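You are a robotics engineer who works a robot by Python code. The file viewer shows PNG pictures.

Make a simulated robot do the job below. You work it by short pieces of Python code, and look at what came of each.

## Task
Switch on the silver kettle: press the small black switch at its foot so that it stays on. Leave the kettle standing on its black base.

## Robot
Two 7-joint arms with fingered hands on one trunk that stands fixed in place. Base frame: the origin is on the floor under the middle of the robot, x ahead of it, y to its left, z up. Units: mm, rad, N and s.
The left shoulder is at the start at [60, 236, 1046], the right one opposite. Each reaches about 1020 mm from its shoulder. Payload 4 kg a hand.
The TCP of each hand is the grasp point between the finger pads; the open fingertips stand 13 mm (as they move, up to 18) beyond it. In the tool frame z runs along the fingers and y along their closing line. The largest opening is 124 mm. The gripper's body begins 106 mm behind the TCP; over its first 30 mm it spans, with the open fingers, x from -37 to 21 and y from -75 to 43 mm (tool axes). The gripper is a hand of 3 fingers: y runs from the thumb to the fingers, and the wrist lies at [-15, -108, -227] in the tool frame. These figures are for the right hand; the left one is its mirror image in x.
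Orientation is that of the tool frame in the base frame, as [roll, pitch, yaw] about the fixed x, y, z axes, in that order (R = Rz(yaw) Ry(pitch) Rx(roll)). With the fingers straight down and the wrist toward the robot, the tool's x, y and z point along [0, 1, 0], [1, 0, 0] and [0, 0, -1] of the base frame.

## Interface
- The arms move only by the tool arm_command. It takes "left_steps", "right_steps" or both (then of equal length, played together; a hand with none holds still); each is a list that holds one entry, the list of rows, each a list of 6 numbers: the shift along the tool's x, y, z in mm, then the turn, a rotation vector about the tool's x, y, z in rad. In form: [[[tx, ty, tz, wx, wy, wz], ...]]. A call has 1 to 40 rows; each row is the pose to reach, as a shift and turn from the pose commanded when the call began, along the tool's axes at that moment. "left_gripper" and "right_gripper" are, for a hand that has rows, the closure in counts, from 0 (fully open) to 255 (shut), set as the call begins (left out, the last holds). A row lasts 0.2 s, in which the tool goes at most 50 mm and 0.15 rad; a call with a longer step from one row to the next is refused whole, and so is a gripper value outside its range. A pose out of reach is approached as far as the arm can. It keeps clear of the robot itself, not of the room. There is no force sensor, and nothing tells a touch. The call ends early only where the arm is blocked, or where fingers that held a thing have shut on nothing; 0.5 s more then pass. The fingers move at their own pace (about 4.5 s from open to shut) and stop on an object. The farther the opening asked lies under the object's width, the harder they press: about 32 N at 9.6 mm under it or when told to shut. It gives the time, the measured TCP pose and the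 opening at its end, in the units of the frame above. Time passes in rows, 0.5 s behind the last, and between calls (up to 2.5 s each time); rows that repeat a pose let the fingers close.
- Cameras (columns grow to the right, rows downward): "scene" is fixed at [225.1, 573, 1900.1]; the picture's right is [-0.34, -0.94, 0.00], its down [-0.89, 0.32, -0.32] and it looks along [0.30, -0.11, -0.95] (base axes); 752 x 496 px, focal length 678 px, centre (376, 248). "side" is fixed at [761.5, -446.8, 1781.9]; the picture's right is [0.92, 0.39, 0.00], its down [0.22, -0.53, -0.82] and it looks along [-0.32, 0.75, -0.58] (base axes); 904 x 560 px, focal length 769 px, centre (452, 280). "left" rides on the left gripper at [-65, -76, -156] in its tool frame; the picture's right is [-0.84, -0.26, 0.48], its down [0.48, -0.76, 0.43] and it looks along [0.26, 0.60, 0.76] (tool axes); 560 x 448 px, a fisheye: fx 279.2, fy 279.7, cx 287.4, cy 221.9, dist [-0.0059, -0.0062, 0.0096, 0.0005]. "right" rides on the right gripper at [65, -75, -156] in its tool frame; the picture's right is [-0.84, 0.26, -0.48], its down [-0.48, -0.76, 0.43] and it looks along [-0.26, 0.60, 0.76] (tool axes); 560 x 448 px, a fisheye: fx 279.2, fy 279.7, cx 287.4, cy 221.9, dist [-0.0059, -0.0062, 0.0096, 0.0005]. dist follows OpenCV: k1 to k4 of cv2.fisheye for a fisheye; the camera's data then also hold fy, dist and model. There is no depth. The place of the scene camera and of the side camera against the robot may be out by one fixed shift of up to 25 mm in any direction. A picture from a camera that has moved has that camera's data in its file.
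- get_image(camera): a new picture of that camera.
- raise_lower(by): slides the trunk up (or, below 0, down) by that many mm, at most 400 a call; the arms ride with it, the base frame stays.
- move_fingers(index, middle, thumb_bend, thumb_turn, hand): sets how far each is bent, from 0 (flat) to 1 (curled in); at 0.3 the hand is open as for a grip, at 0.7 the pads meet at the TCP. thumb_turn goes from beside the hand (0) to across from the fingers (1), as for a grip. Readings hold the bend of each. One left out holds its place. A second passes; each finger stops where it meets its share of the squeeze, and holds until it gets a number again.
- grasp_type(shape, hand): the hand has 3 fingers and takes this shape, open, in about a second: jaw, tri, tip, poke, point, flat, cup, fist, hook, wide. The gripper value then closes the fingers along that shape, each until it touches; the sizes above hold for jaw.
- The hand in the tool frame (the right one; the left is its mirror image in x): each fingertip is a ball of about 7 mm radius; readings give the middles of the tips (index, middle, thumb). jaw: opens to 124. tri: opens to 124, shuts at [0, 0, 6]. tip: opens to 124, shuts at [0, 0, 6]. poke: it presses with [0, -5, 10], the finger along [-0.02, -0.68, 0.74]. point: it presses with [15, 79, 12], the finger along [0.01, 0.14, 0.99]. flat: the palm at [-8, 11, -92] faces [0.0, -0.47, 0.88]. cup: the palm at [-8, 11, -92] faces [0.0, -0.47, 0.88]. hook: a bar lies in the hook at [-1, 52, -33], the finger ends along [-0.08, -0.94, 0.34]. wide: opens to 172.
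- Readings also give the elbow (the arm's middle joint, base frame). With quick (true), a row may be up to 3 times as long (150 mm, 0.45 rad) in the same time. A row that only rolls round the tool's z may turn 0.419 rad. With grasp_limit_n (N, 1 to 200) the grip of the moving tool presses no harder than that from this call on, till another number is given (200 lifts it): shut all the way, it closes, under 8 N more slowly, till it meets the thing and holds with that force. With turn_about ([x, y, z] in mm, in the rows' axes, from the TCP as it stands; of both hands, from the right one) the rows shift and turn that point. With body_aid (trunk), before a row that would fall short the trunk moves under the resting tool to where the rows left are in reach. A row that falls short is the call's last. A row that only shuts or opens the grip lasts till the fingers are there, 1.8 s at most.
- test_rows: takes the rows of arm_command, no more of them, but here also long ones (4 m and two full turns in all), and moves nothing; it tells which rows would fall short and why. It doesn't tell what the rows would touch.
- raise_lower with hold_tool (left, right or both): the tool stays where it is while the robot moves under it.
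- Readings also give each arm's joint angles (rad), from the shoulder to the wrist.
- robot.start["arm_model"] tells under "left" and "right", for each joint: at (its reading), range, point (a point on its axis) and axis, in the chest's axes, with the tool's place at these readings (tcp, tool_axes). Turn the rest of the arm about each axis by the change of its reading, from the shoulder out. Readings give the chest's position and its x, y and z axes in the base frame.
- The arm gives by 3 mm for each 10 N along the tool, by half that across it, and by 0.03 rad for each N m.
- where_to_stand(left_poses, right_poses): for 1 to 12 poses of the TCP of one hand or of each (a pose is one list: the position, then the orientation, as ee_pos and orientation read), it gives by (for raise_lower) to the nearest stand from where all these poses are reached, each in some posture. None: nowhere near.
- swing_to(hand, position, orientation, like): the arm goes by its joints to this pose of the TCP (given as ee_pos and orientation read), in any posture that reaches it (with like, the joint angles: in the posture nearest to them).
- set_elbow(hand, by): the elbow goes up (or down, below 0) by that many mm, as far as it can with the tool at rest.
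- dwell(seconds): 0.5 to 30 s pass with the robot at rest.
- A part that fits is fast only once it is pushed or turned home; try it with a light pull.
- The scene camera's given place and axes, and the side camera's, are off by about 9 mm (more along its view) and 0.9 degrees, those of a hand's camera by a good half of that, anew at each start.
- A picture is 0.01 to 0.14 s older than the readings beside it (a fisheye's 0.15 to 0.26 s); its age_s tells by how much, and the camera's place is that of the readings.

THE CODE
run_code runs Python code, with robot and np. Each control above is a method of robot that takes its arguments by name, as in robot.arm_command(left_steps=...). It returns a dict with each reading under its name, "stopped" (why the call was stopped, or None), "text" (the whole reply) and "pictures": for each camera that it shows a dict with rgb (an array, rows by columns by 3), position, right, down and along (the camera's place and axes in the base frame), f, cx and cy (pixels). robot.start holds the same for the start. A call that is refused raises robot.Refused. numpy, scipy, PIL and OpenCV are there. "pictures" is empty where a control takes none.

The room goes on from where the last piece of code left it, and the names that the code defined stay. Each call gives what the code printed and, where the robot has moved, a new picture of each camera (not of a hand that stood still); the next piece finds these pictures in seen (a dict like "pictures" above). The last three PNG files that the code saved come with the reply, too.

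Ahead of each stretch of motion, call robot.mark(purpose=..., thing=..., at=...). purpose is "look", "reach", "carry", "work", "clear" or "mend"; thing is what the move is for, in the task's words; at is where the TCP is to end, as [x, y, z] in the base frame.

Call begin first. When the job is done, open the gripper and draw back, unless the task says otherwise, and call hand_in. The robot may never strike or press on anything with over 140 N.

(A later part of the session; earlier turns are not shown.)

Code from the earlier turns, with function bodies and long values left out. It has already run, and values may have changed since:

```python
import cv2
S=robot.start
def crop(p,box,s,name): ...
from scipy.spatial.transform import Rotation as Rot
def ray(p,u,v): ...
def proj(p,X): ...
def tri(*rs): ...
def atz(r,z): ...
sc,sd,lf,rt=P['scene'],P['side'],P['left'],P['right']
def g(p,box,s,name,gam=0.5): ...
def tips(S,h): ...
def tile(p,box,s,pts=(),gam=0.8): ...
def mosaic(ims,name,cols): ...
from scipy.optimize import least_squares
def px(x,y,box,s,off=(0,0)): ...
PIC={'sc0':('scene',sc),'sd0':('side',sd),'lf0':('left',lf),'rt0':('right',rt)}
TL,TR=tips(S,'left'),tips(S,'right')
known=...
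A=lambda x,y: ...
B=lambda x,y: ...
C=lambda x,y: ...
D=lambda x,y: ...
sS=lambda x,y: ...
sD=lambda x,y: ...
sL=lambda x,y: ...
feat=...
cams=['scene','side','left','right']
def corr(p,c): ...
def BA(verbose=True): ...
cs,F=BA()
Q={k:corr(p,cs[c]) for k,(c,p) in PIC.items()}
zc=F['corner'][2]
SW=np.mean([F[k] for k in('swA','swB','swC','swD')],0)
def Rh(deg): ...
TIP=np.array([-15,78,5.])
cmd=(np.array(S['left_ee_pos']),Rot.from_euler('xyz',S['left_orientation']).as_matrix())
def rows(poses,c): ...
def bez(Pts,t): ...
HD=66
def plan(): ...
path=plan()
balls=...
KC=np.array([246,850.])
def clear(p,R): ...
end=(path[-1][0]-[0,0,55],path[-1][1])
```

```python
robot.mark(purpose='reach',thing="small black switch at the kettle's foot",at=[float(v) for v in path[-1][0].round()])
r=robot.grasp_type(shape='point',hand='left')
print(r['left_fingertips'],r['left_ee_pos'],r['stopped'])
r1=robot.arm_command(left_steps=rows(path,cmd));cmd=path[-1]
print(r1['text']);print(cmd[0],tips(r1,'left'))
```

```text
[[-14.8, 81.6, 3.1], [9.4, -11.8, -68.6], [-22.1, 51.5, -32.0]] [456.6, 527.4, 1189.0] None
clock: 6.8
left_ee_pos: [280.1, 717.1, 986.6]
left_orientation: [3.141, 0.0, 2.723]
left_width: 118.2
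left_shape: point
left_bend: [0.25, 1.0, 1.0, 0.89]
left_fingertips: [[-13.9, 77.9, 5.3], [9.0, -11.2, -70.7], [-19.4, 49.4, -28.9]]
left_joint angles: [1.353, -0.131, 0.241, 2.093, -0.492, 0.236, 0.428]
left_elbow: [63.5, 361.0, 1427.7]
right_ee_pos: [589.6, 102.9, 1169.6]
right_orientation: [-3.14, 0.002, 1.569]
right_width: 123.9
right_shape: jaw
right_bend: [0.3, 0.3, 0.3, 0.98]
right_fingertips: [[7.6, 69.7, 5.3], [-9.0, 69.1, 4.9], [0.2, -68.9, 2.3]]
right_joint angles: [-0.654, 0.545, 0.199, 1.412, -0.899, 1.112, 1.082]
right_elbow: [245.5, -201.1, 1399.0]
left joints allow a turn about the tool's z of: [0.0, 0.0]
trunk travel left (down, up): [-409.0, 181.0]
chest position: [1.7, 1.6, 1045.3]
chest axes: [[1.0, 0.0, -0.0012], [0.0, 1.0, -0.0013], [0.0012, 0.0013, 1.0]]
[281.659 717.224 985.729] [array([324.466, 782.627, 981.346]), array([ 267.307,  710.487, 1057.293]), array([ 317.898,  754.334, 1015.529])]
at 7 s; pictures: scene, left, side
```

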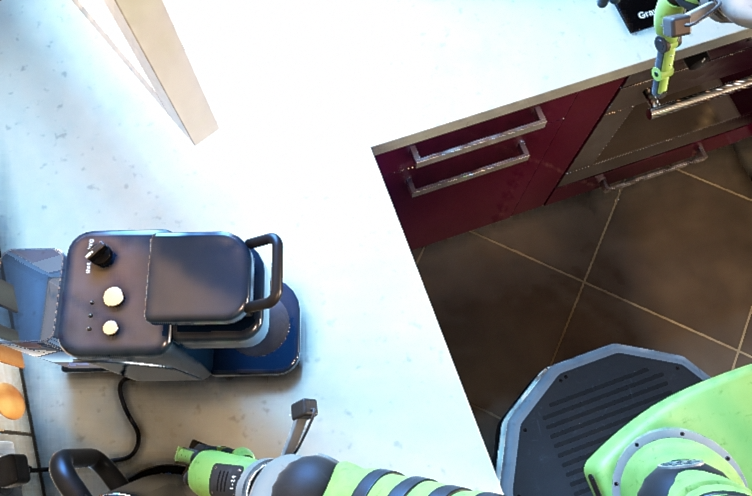

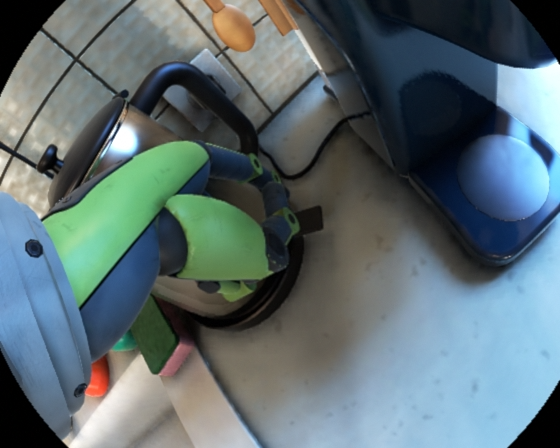

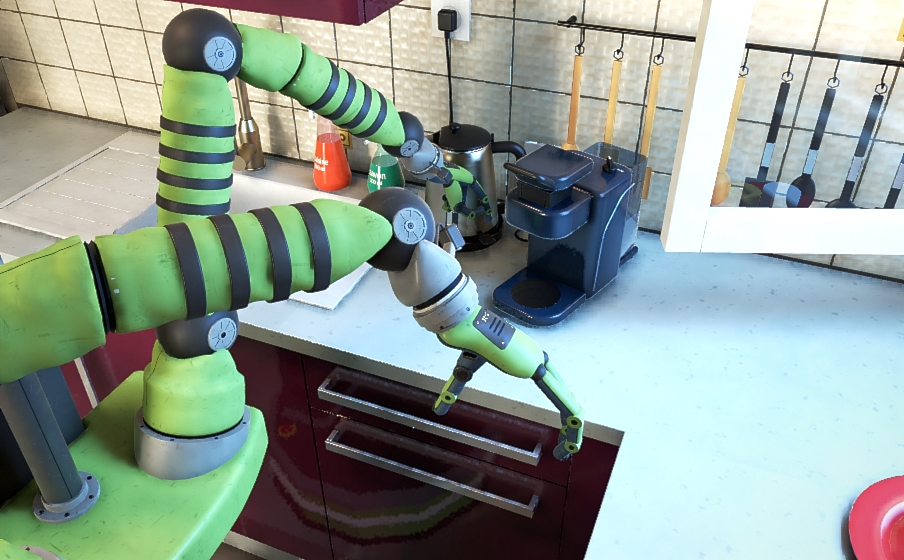

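```python
P1=dict(seen)
Q1={k:corr(p,cs[k]) for k,p in P1.items()}
pts=[F[k] for k in('swA','swB','swC','swD')]+tips(r1,'left')
tile(Q1['left'],(240,160,340,260),10,pts,0.5).save('a.png')
tile(Q1['side'],(440,170,530,260),11,pts,0.5).save('b.png')
tile(Q1['scene'],(150,426,240,496),12,pts,0.5).save('c.png')
```

```text
at 7 s; pictures: a.png, b.png, c.png
```

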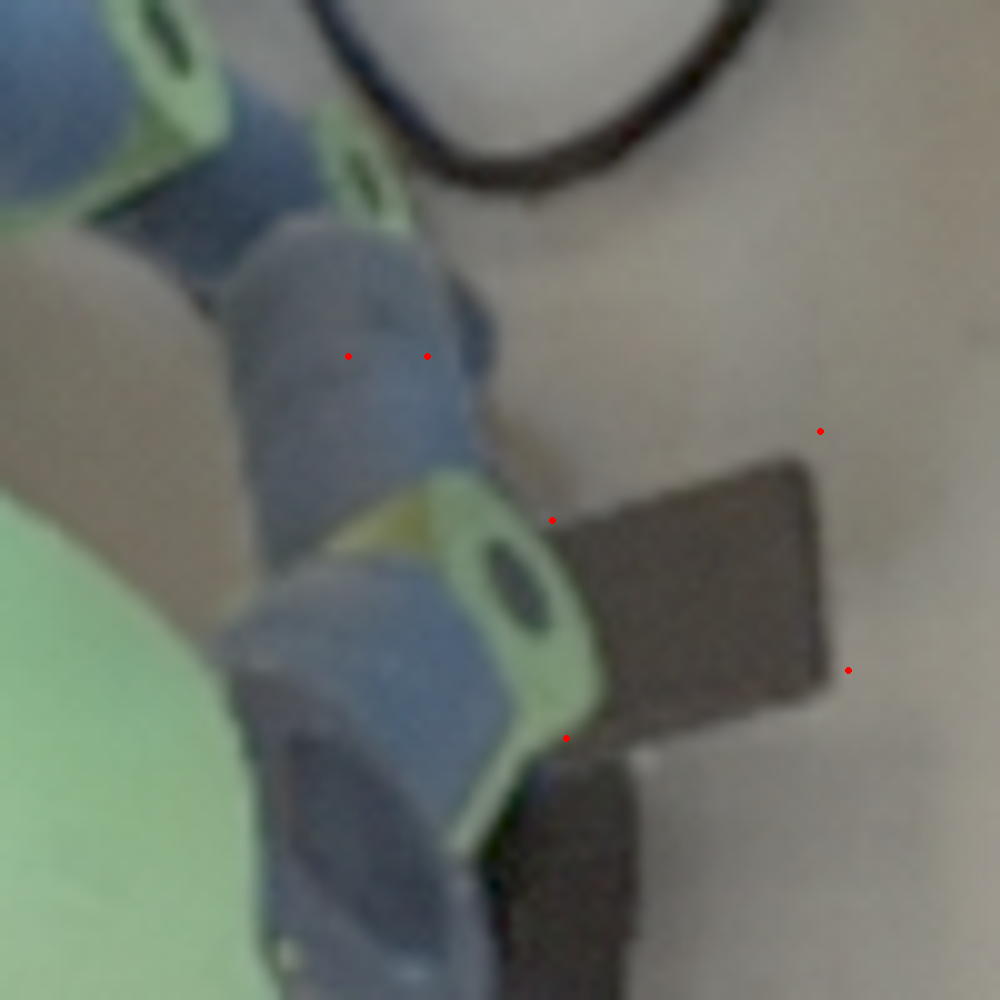

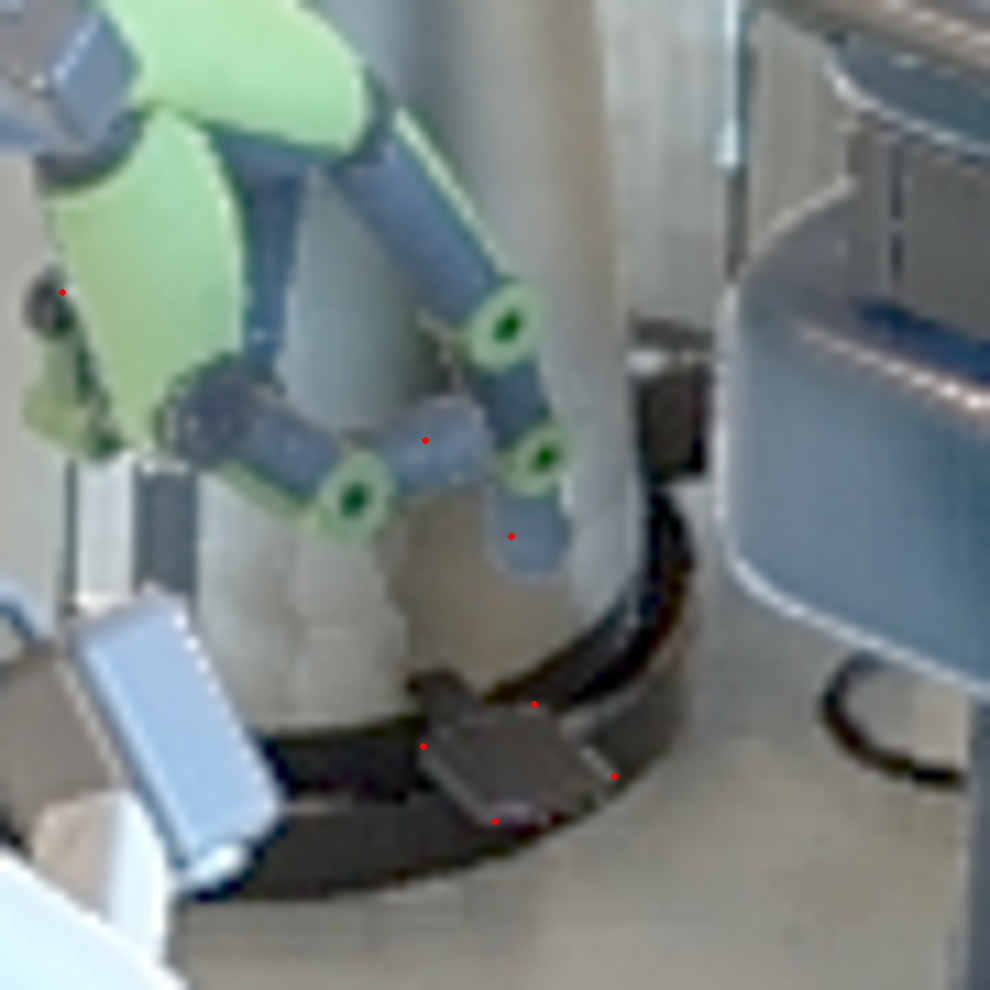

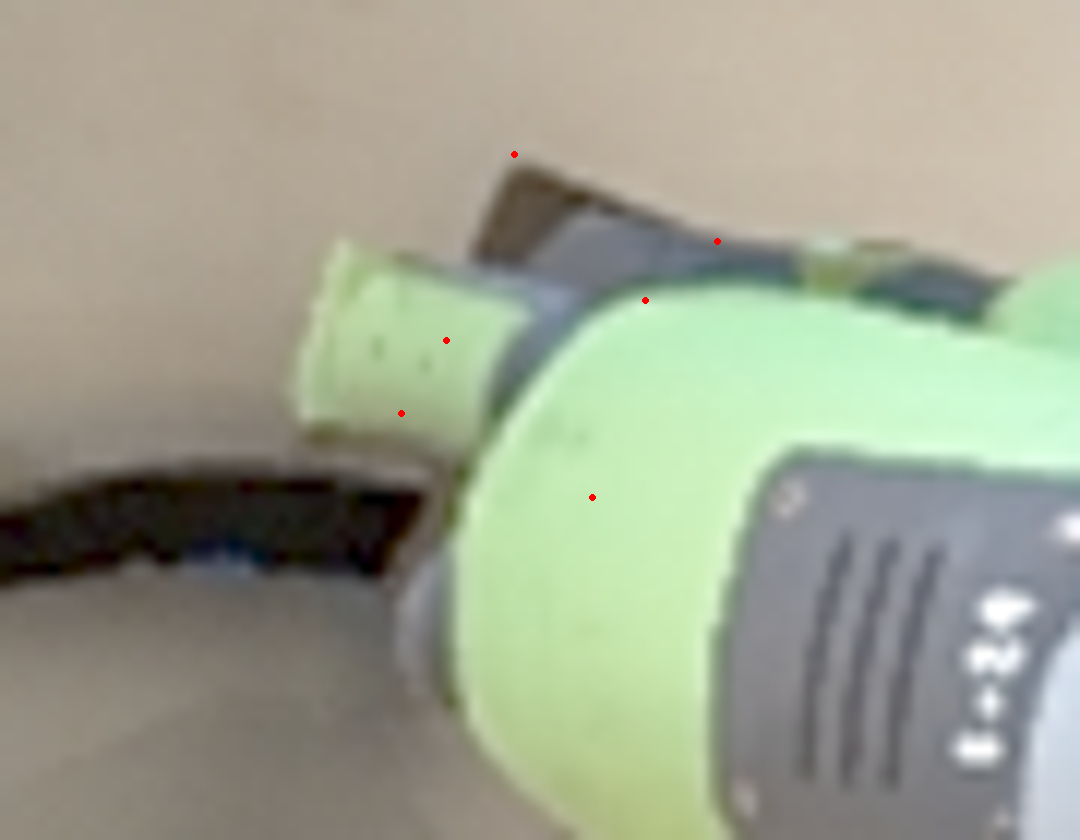

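```python
PIC['lf1']=('left',P1['left']);PIC['sd1']=('side',P1['side'])
feat['swA']['lf1']=px(810,448,(240,160),10);feat['swB']['lf1']=px(836,692,(240,160),10)
T1=tips(r1,'left')
known+=[('sd1',T1[0],px(530,538,(440,170),11),0.7),('lf1',T1[0],px(428,340,(240,160),10),1.2)]
cs,F=BA()
SW=np.mean([F[k] for k in('swA','swB','swC','swD')],0);print(SW,T1[0])
```

```text
cost 14.072246413779778 130 66 1.9217404762468517
scene [ 8.047  2.228 23.061 -0.007 -0.    -0.007]
side [ 2.948  1.145 -2.211 -0.015  0.001  0.001]
left [-0.855  0.534 -2.814 -0.006  0.004  0.001]
right [ 0.502  4.469 -5.384 -0.005 -0.003  0.001]
corner [692.3 408.4 897. ] [1.5 1.3 2.3]
h1 [687.2 325.4 789.8] [2.7 1.6 5.2]
h2 [687.8  77.7 792.1] [3.5 3.  7.5]
h3 [686.8 325.2 655.7] [3.4 2.  7.6]
h4 [686.7  79.7 657.6] [ 4.2  3.7 10.1]
swA [344.1 780.9 935.8] [0.8 2.3 2.8]
swB [327.8 762.6 932.8] [0.7 2.2 3. ]
swC [306.2 782.8 931.8] [1.2 2.4 3.3]
swD [321.5 799.9 934.6] [1.2 2.5 3.3]
stem [300.  803.  933.8] [1.2 2.5 3.3]
sash1 [ 669.9  649.9 1103.3] [1.4 1.5 1.8]
sash2 [ 684.6  617.1 1100.5] [1.5 1.7 2.1]
knobw [ 546.8  790.4 1155.8] [1.4 2.2 2.3]
chandle [ 416.2  607.9 1201.1] [1.2 1.9 1.9]
[324.885 781.532 933.755] [324.466 782.627 981.346]
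at 7 s; pictures: none, as the robot has not moved
```

```python
dz=[6,15,24,32,38,42,45,48,50]
path=[(cmd[0]+np.array([1,-1.7,0])*min(1,d/32)-[0,0,d],cmd[1]) for d in dz]
robot.mark(purpose='work',thing="small black switch at the kettle's foot",at=[float(v) for v in path[-1][0].round()])
r2=robot.arm_command(left_steps=rows(path,cmd));cmd=path[-1]
print(r2['stopped'],cmd[0],r2['left_ee_pos'],r2['left_orientation'],r2['left_fingertips'],r2['left_bend'],tips(r2,'left')[0])
def show(r):
    Pn={k:robot.get_image(camera=k)['pictures'][k] for k in('left','side','scene')}
    Qn={k:corr(p,cs[k]) for k,p in Pn.items()}
    pts=[F[k] for k in('swA','swB','swC','swD')]+tips(r,'left')[:1]
    tile(Qn['left'],(220,140,340,260),8,pts,0.5).save('a.png')
    tile(Qn['side'],(440,170,530,260),11,pts,0.5).save('b.png')
    tile(Qn['scene'],(150,426,240,496),12,pts,0.5).save('c.png')
    return Qn
Q2=show(r2)
```

```text
None [282.659 715.524 935.729] [279.9, 716.6, 940.4] [3.125, 0.006, 2.722] [[-14.8, 78.4, 5.6], [9.0, -11.2, -70.7], [-19.4, 49.4, -28.9]] [0.24, 1.0, 1.0, 0.89] [325.412 782.234 936.19 ]
at 9 s; pictures: scene, left, side, a.png, b.png, c.png
```

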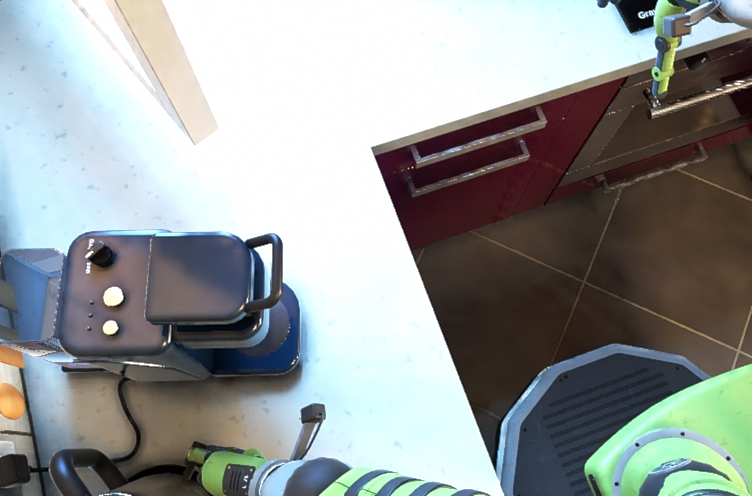

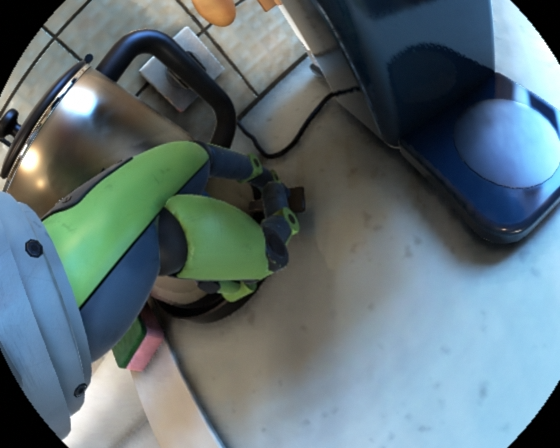

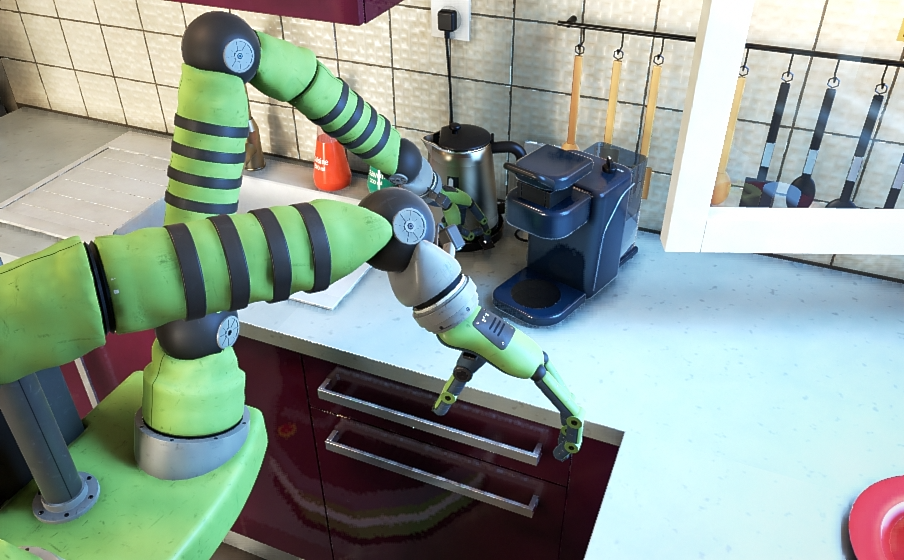

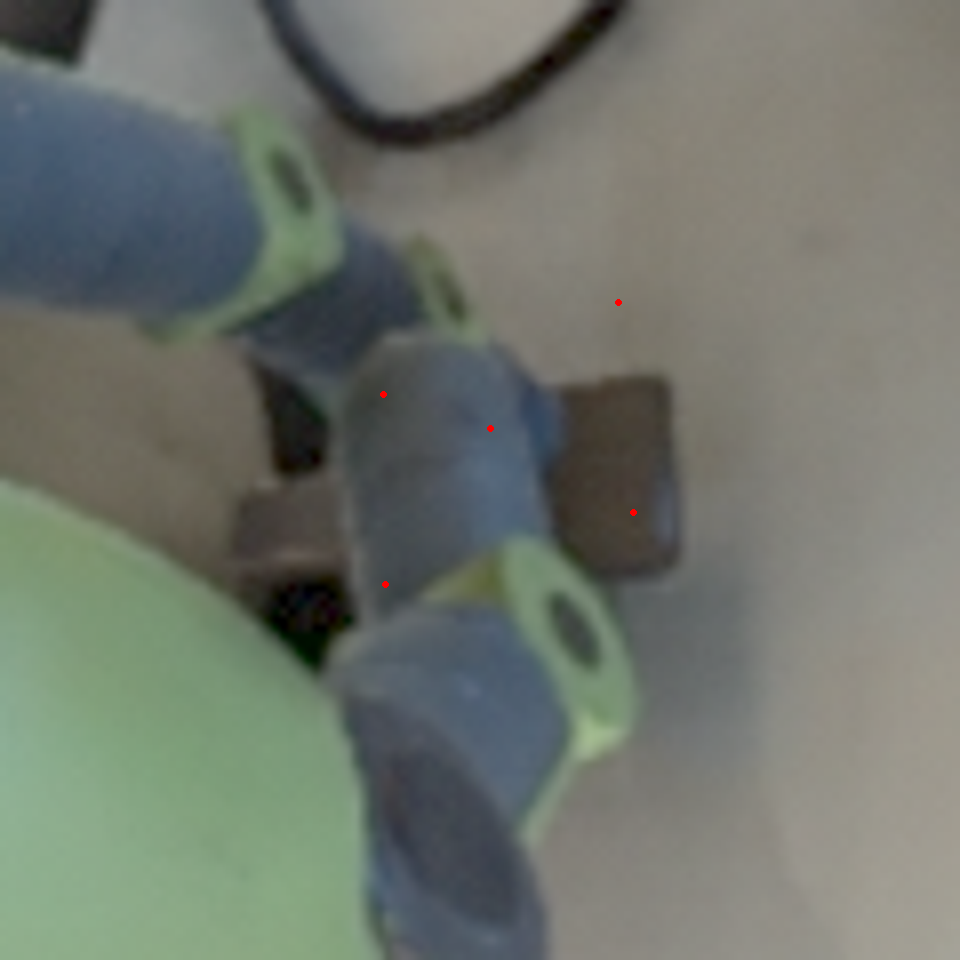

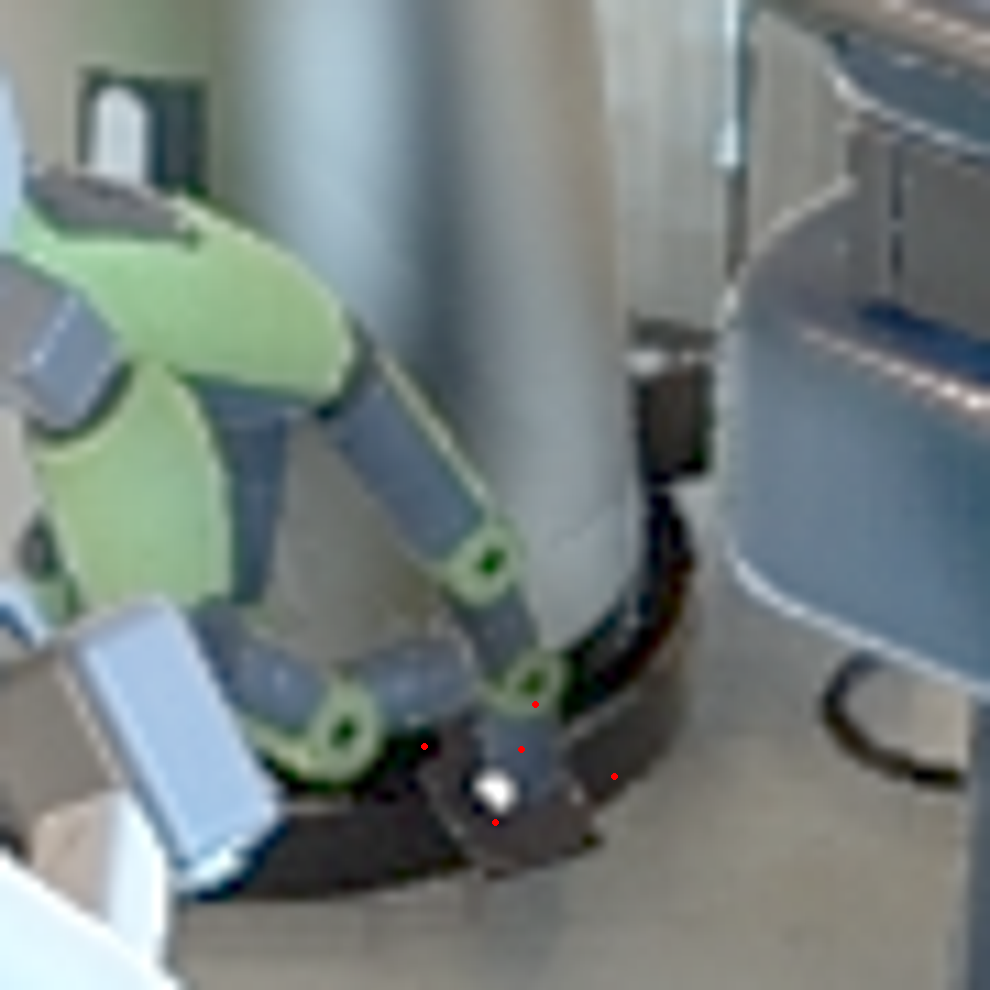

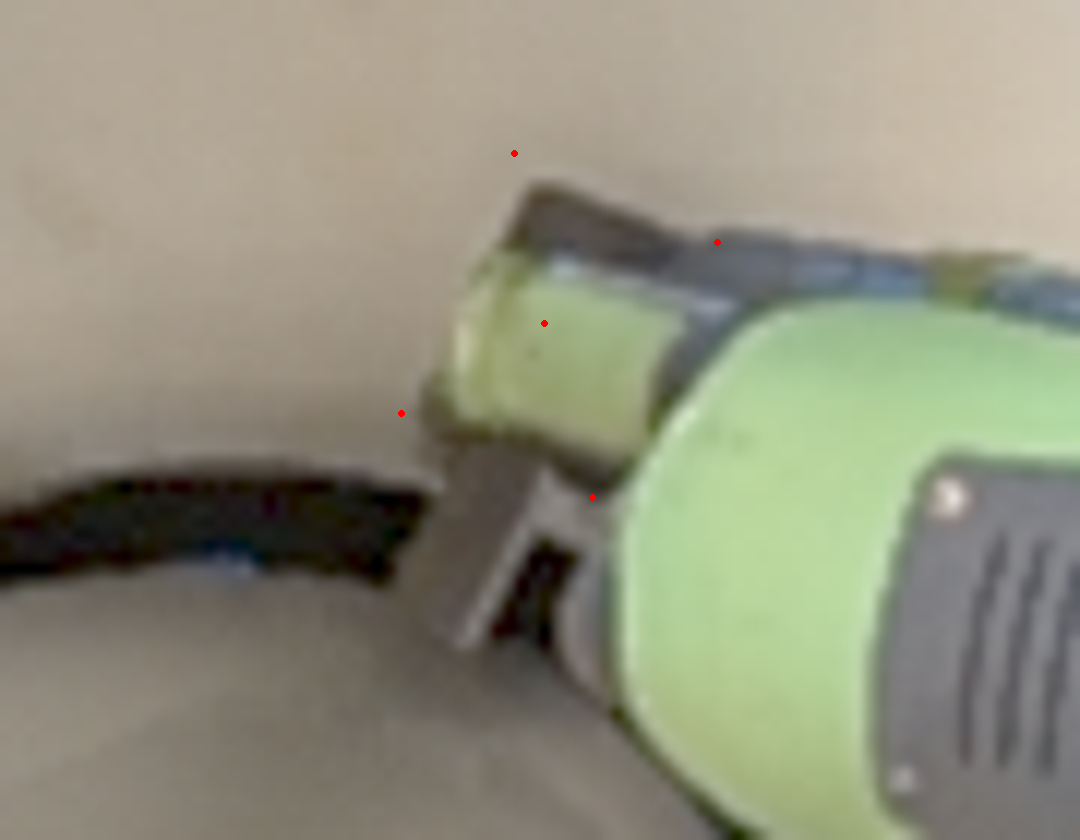

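```python
a2=tri(ray(Q2['left'],*px(668,370,(220,140),8)),ray(Q2['side'],*px(605,842,(440,170),11)),ray(Q2['scene'],*sS(540,178)))
print(a2,a2[0]-F['swA'])
mosaic([tile(sd,(415,110,535,260),5,gam=.6),tile(Q2['side'],(415,110,535,260),5,gam=.6)],'a.png',2)
mosaic([tile(sc,(30,436,240,496),6,gam=.6),tile(Q2['scene'],(30,436,240,496),6,gam=.6)],'b.png',1)
tile(Q2['left'],(0,10,330,340),3,gam=.6).save('c.png')
def shift(p,q,box):
    f=lambda z:cv2.cvtColor(z['rgb'],cv2.COLOR_RGB2GRAY)[box[1]:box[3],box[0]:box[2]].astype(np.float32)
    return cv2.findTransformECC(f(p),f(q),np.eye(2,3,dtype=np.float32),cv2.MOTION_TRANSLATION)[1][:,2]
print(shift(sc,Q2['scene'],(42,442,110,494)),shift(P1['side'],Q2['side'],(440,118,500,152)))
```

```text
(array([342.962, 782.045, 921.156]), [1.3, 0.9, 0.6]) [ -1.15    1.145 -14.681]
[-0.026 -0.066] [ 0.032 -0.062]
at 9 s; pictures: a.png, b.png, c.png
```

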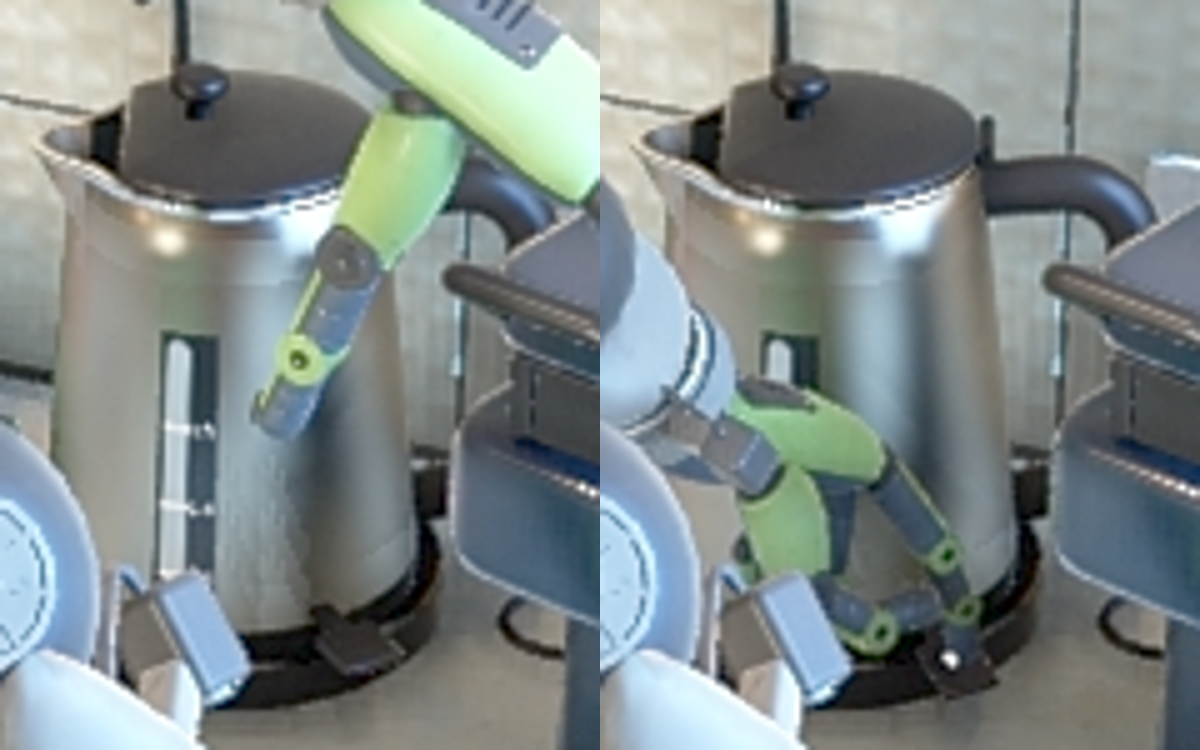

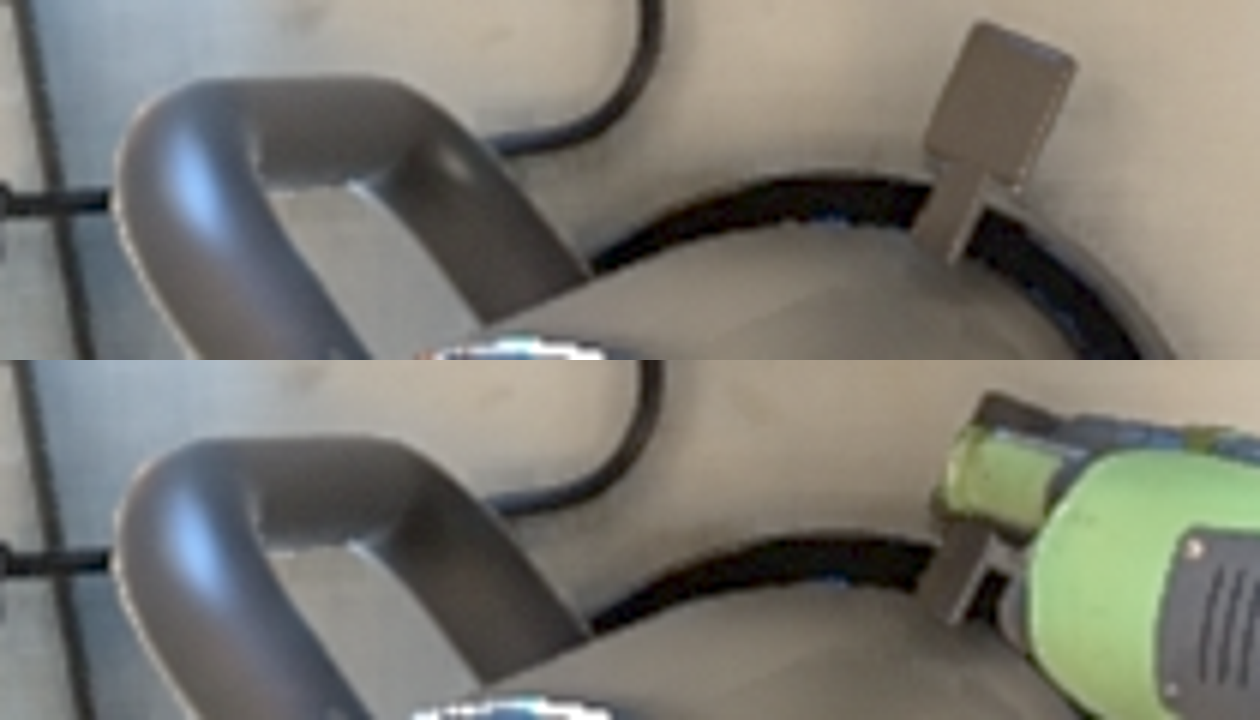

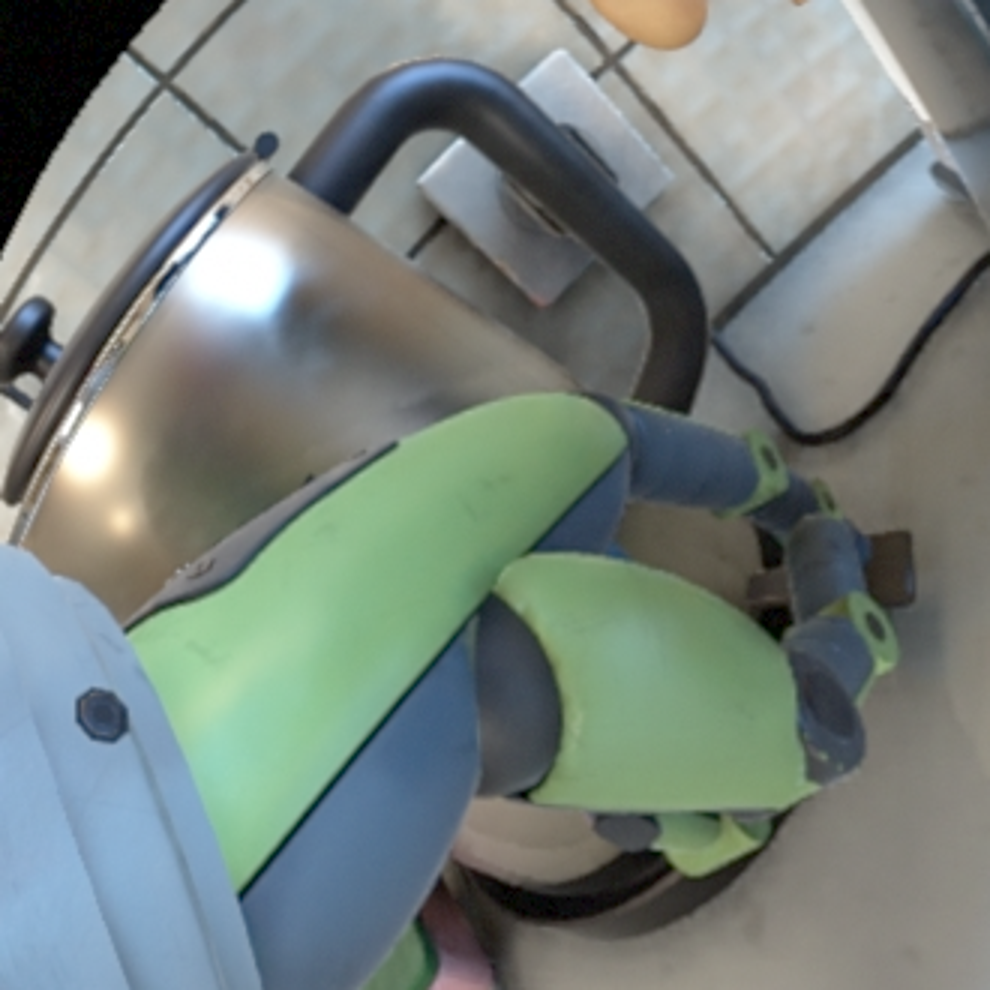

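```python
back=-cmd[1][:,1]
path=[(cmd[0]+back*b+[0,0,d],cmd[1]) for d,b in[(4,0),(12,0),(25,1),(40,4),(52,9)]]
robot.mark(purpose='clear',thing="small black switch at the kettle's foot",at=[float(v) for v in path[-1][0].round()])
r3=robot.arm_command(left_steps=rows(path,cmd));cmd=path[-1]
print(r3['stopped'],cmd[0],r3['left_ee_pos'],tips(r3,'left')[0])
Q3=show(r3)
print([proj(Q3[k],a2[0]) for k in Q3])
```

```text
None [278.998 707.302 987.729] [276.7, 706.4, 988.7] [321.213 772.424 983.374]
[array([320.25 , 204.666]), array([494.818, 245.775]), array([194.518, 439.912])]
at 11 s; pictures: scene, left, side, a.png, b.png, c.png
```

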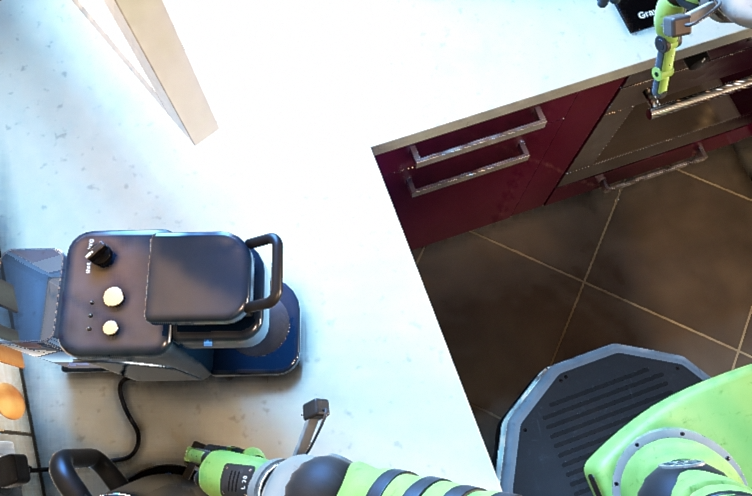

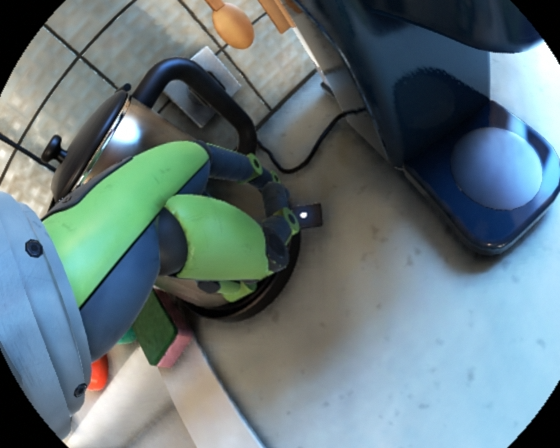

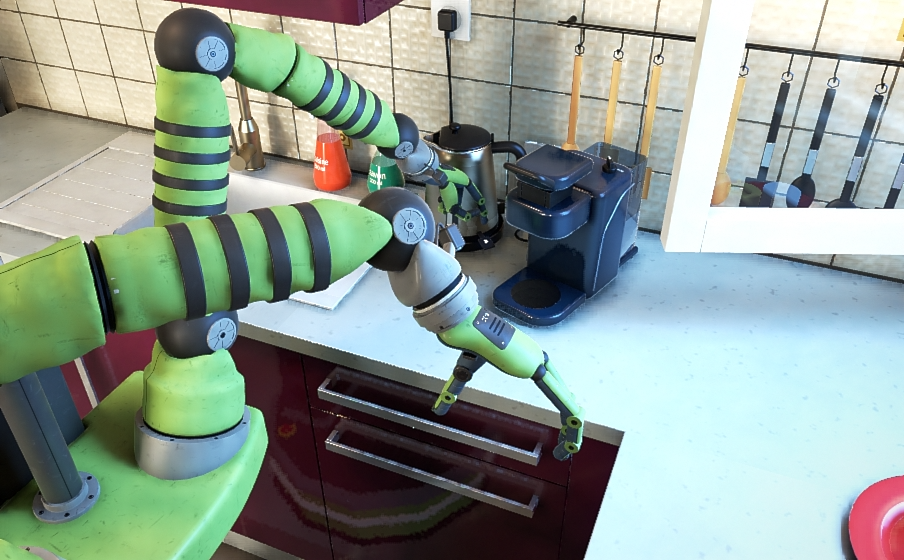

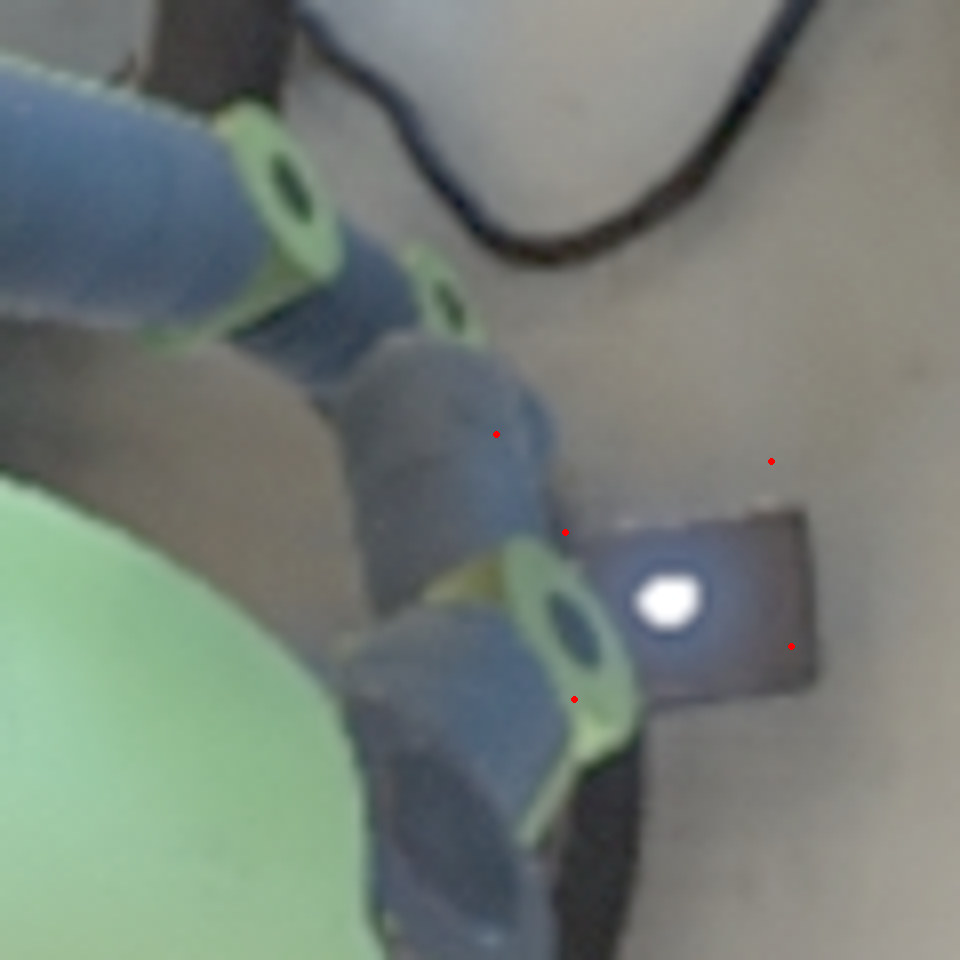

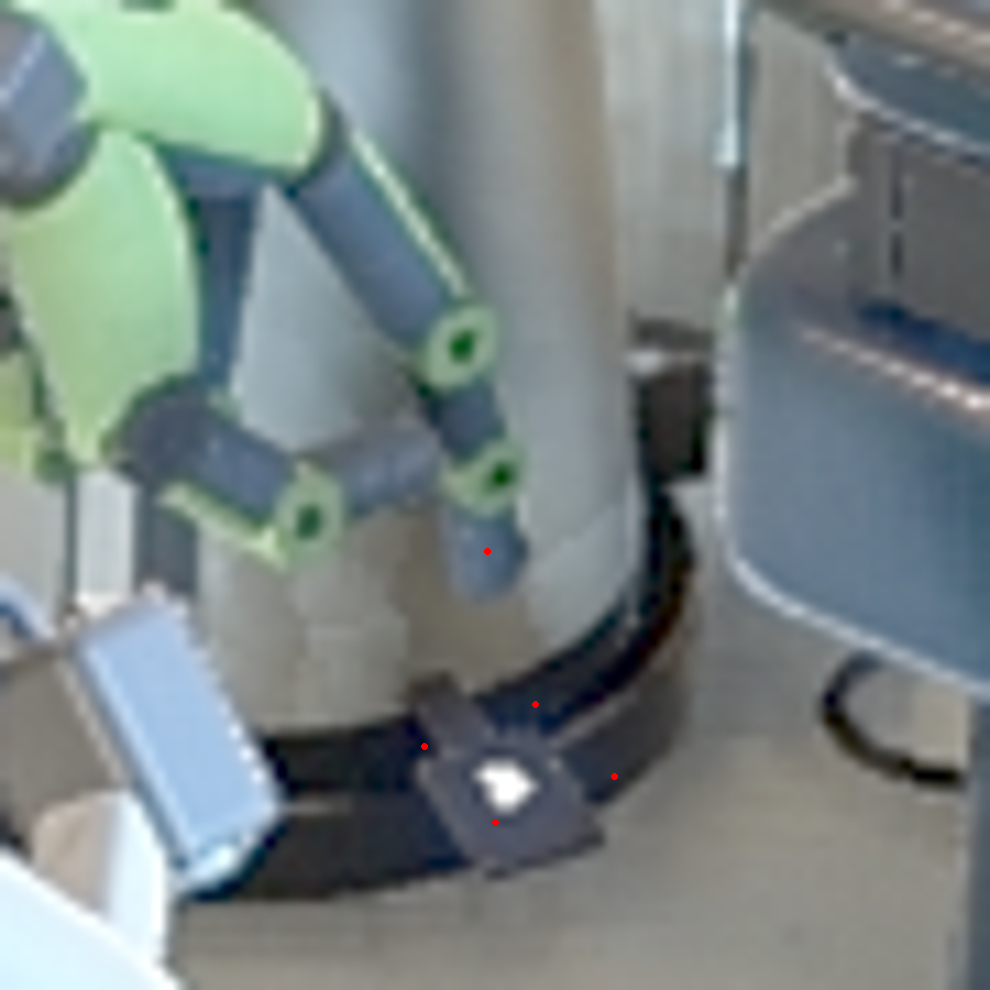

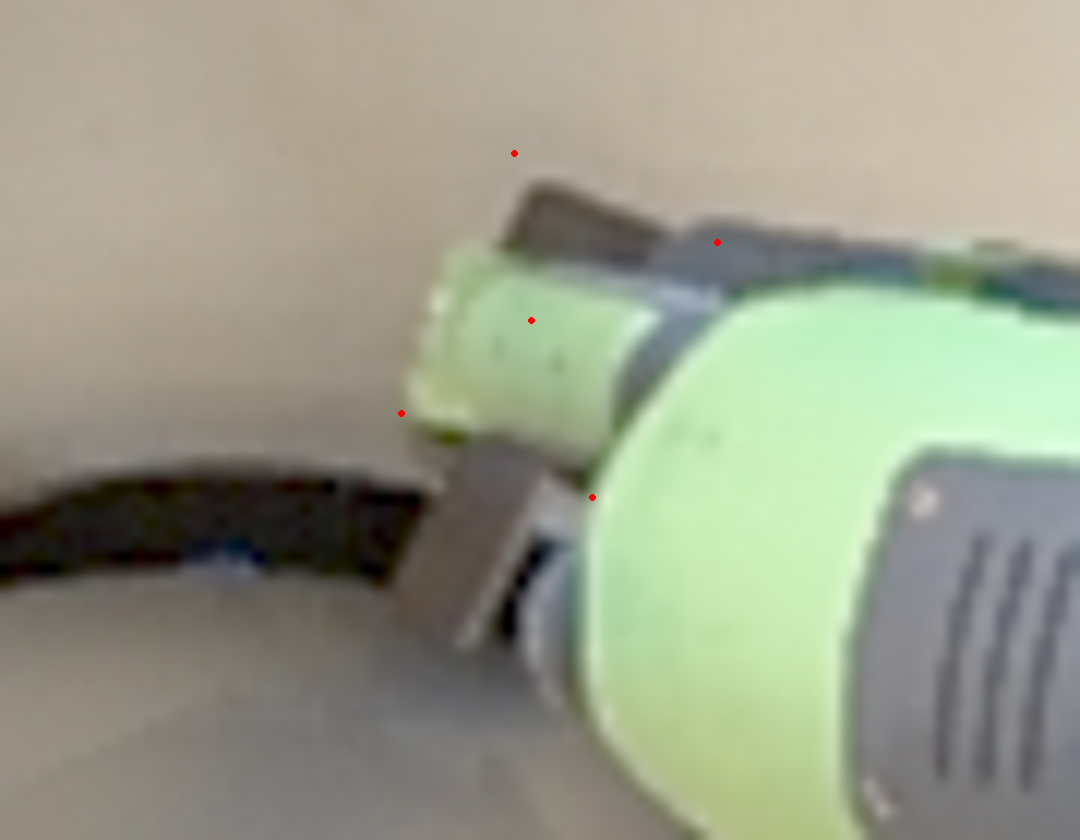

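```python
t0=cmd[0]+cmd[1]@TIP
ctrl=[t0,(316,745,1050),(298,640,1110)]
N=9
path=[]
for i in range(1,N+1):
    u=i/N;s=0.4*u+0.6*(3*u*u-2*u**3)
    path.append((bez(ctrl,s)-cmd[1]@TIP,cmd[1]))
cl=[clear(*p) for p in path];print(cl)
t=robot.test_rows(left_steps=rows(path,cmd))['text'];print(t)
if t.startswith('every row') and np.min(cl)>20:
    robot.mark(purpose='clear',thing="silver kettle",at=[float(v) for v in path[-1][0].round()])
    r4=robot.arm_command(left_steps=rows(path,cmd),left_gripper=0);cmd=path[-1]
    print(r4['stopped'],r4['left_ee_pos'],r4['left_width'])
    Q4=show(r4)
    print(shift(sc,Q4['scene'],(42,442,110,494)),shift(P1['side'],Q4['side'],(440,118,500,152)),shift(sc,Q4['scene'],(60,225,270,360)))
```

```text
[(48, 34), (49, 39), (53, 47), (59, 59), (70, 76), (86, 95), (86, 115), (84, 133), (83, 146)]
every row is in reach
left fingertips at the last pose, as now bent (base frame): [[296.0, 639.0, 1112.0], [238.0, 568.0, 1188.0], [290.0, 611.0, 1147.0]]
None [251.9, 574.9, 1115.6] 117.9
[-0.063  0.092] [-0.093 -0.014] [ 0.005 -0.005]
at 13 s; pictures: scene, left, side, a.png, b.png, c.png
```

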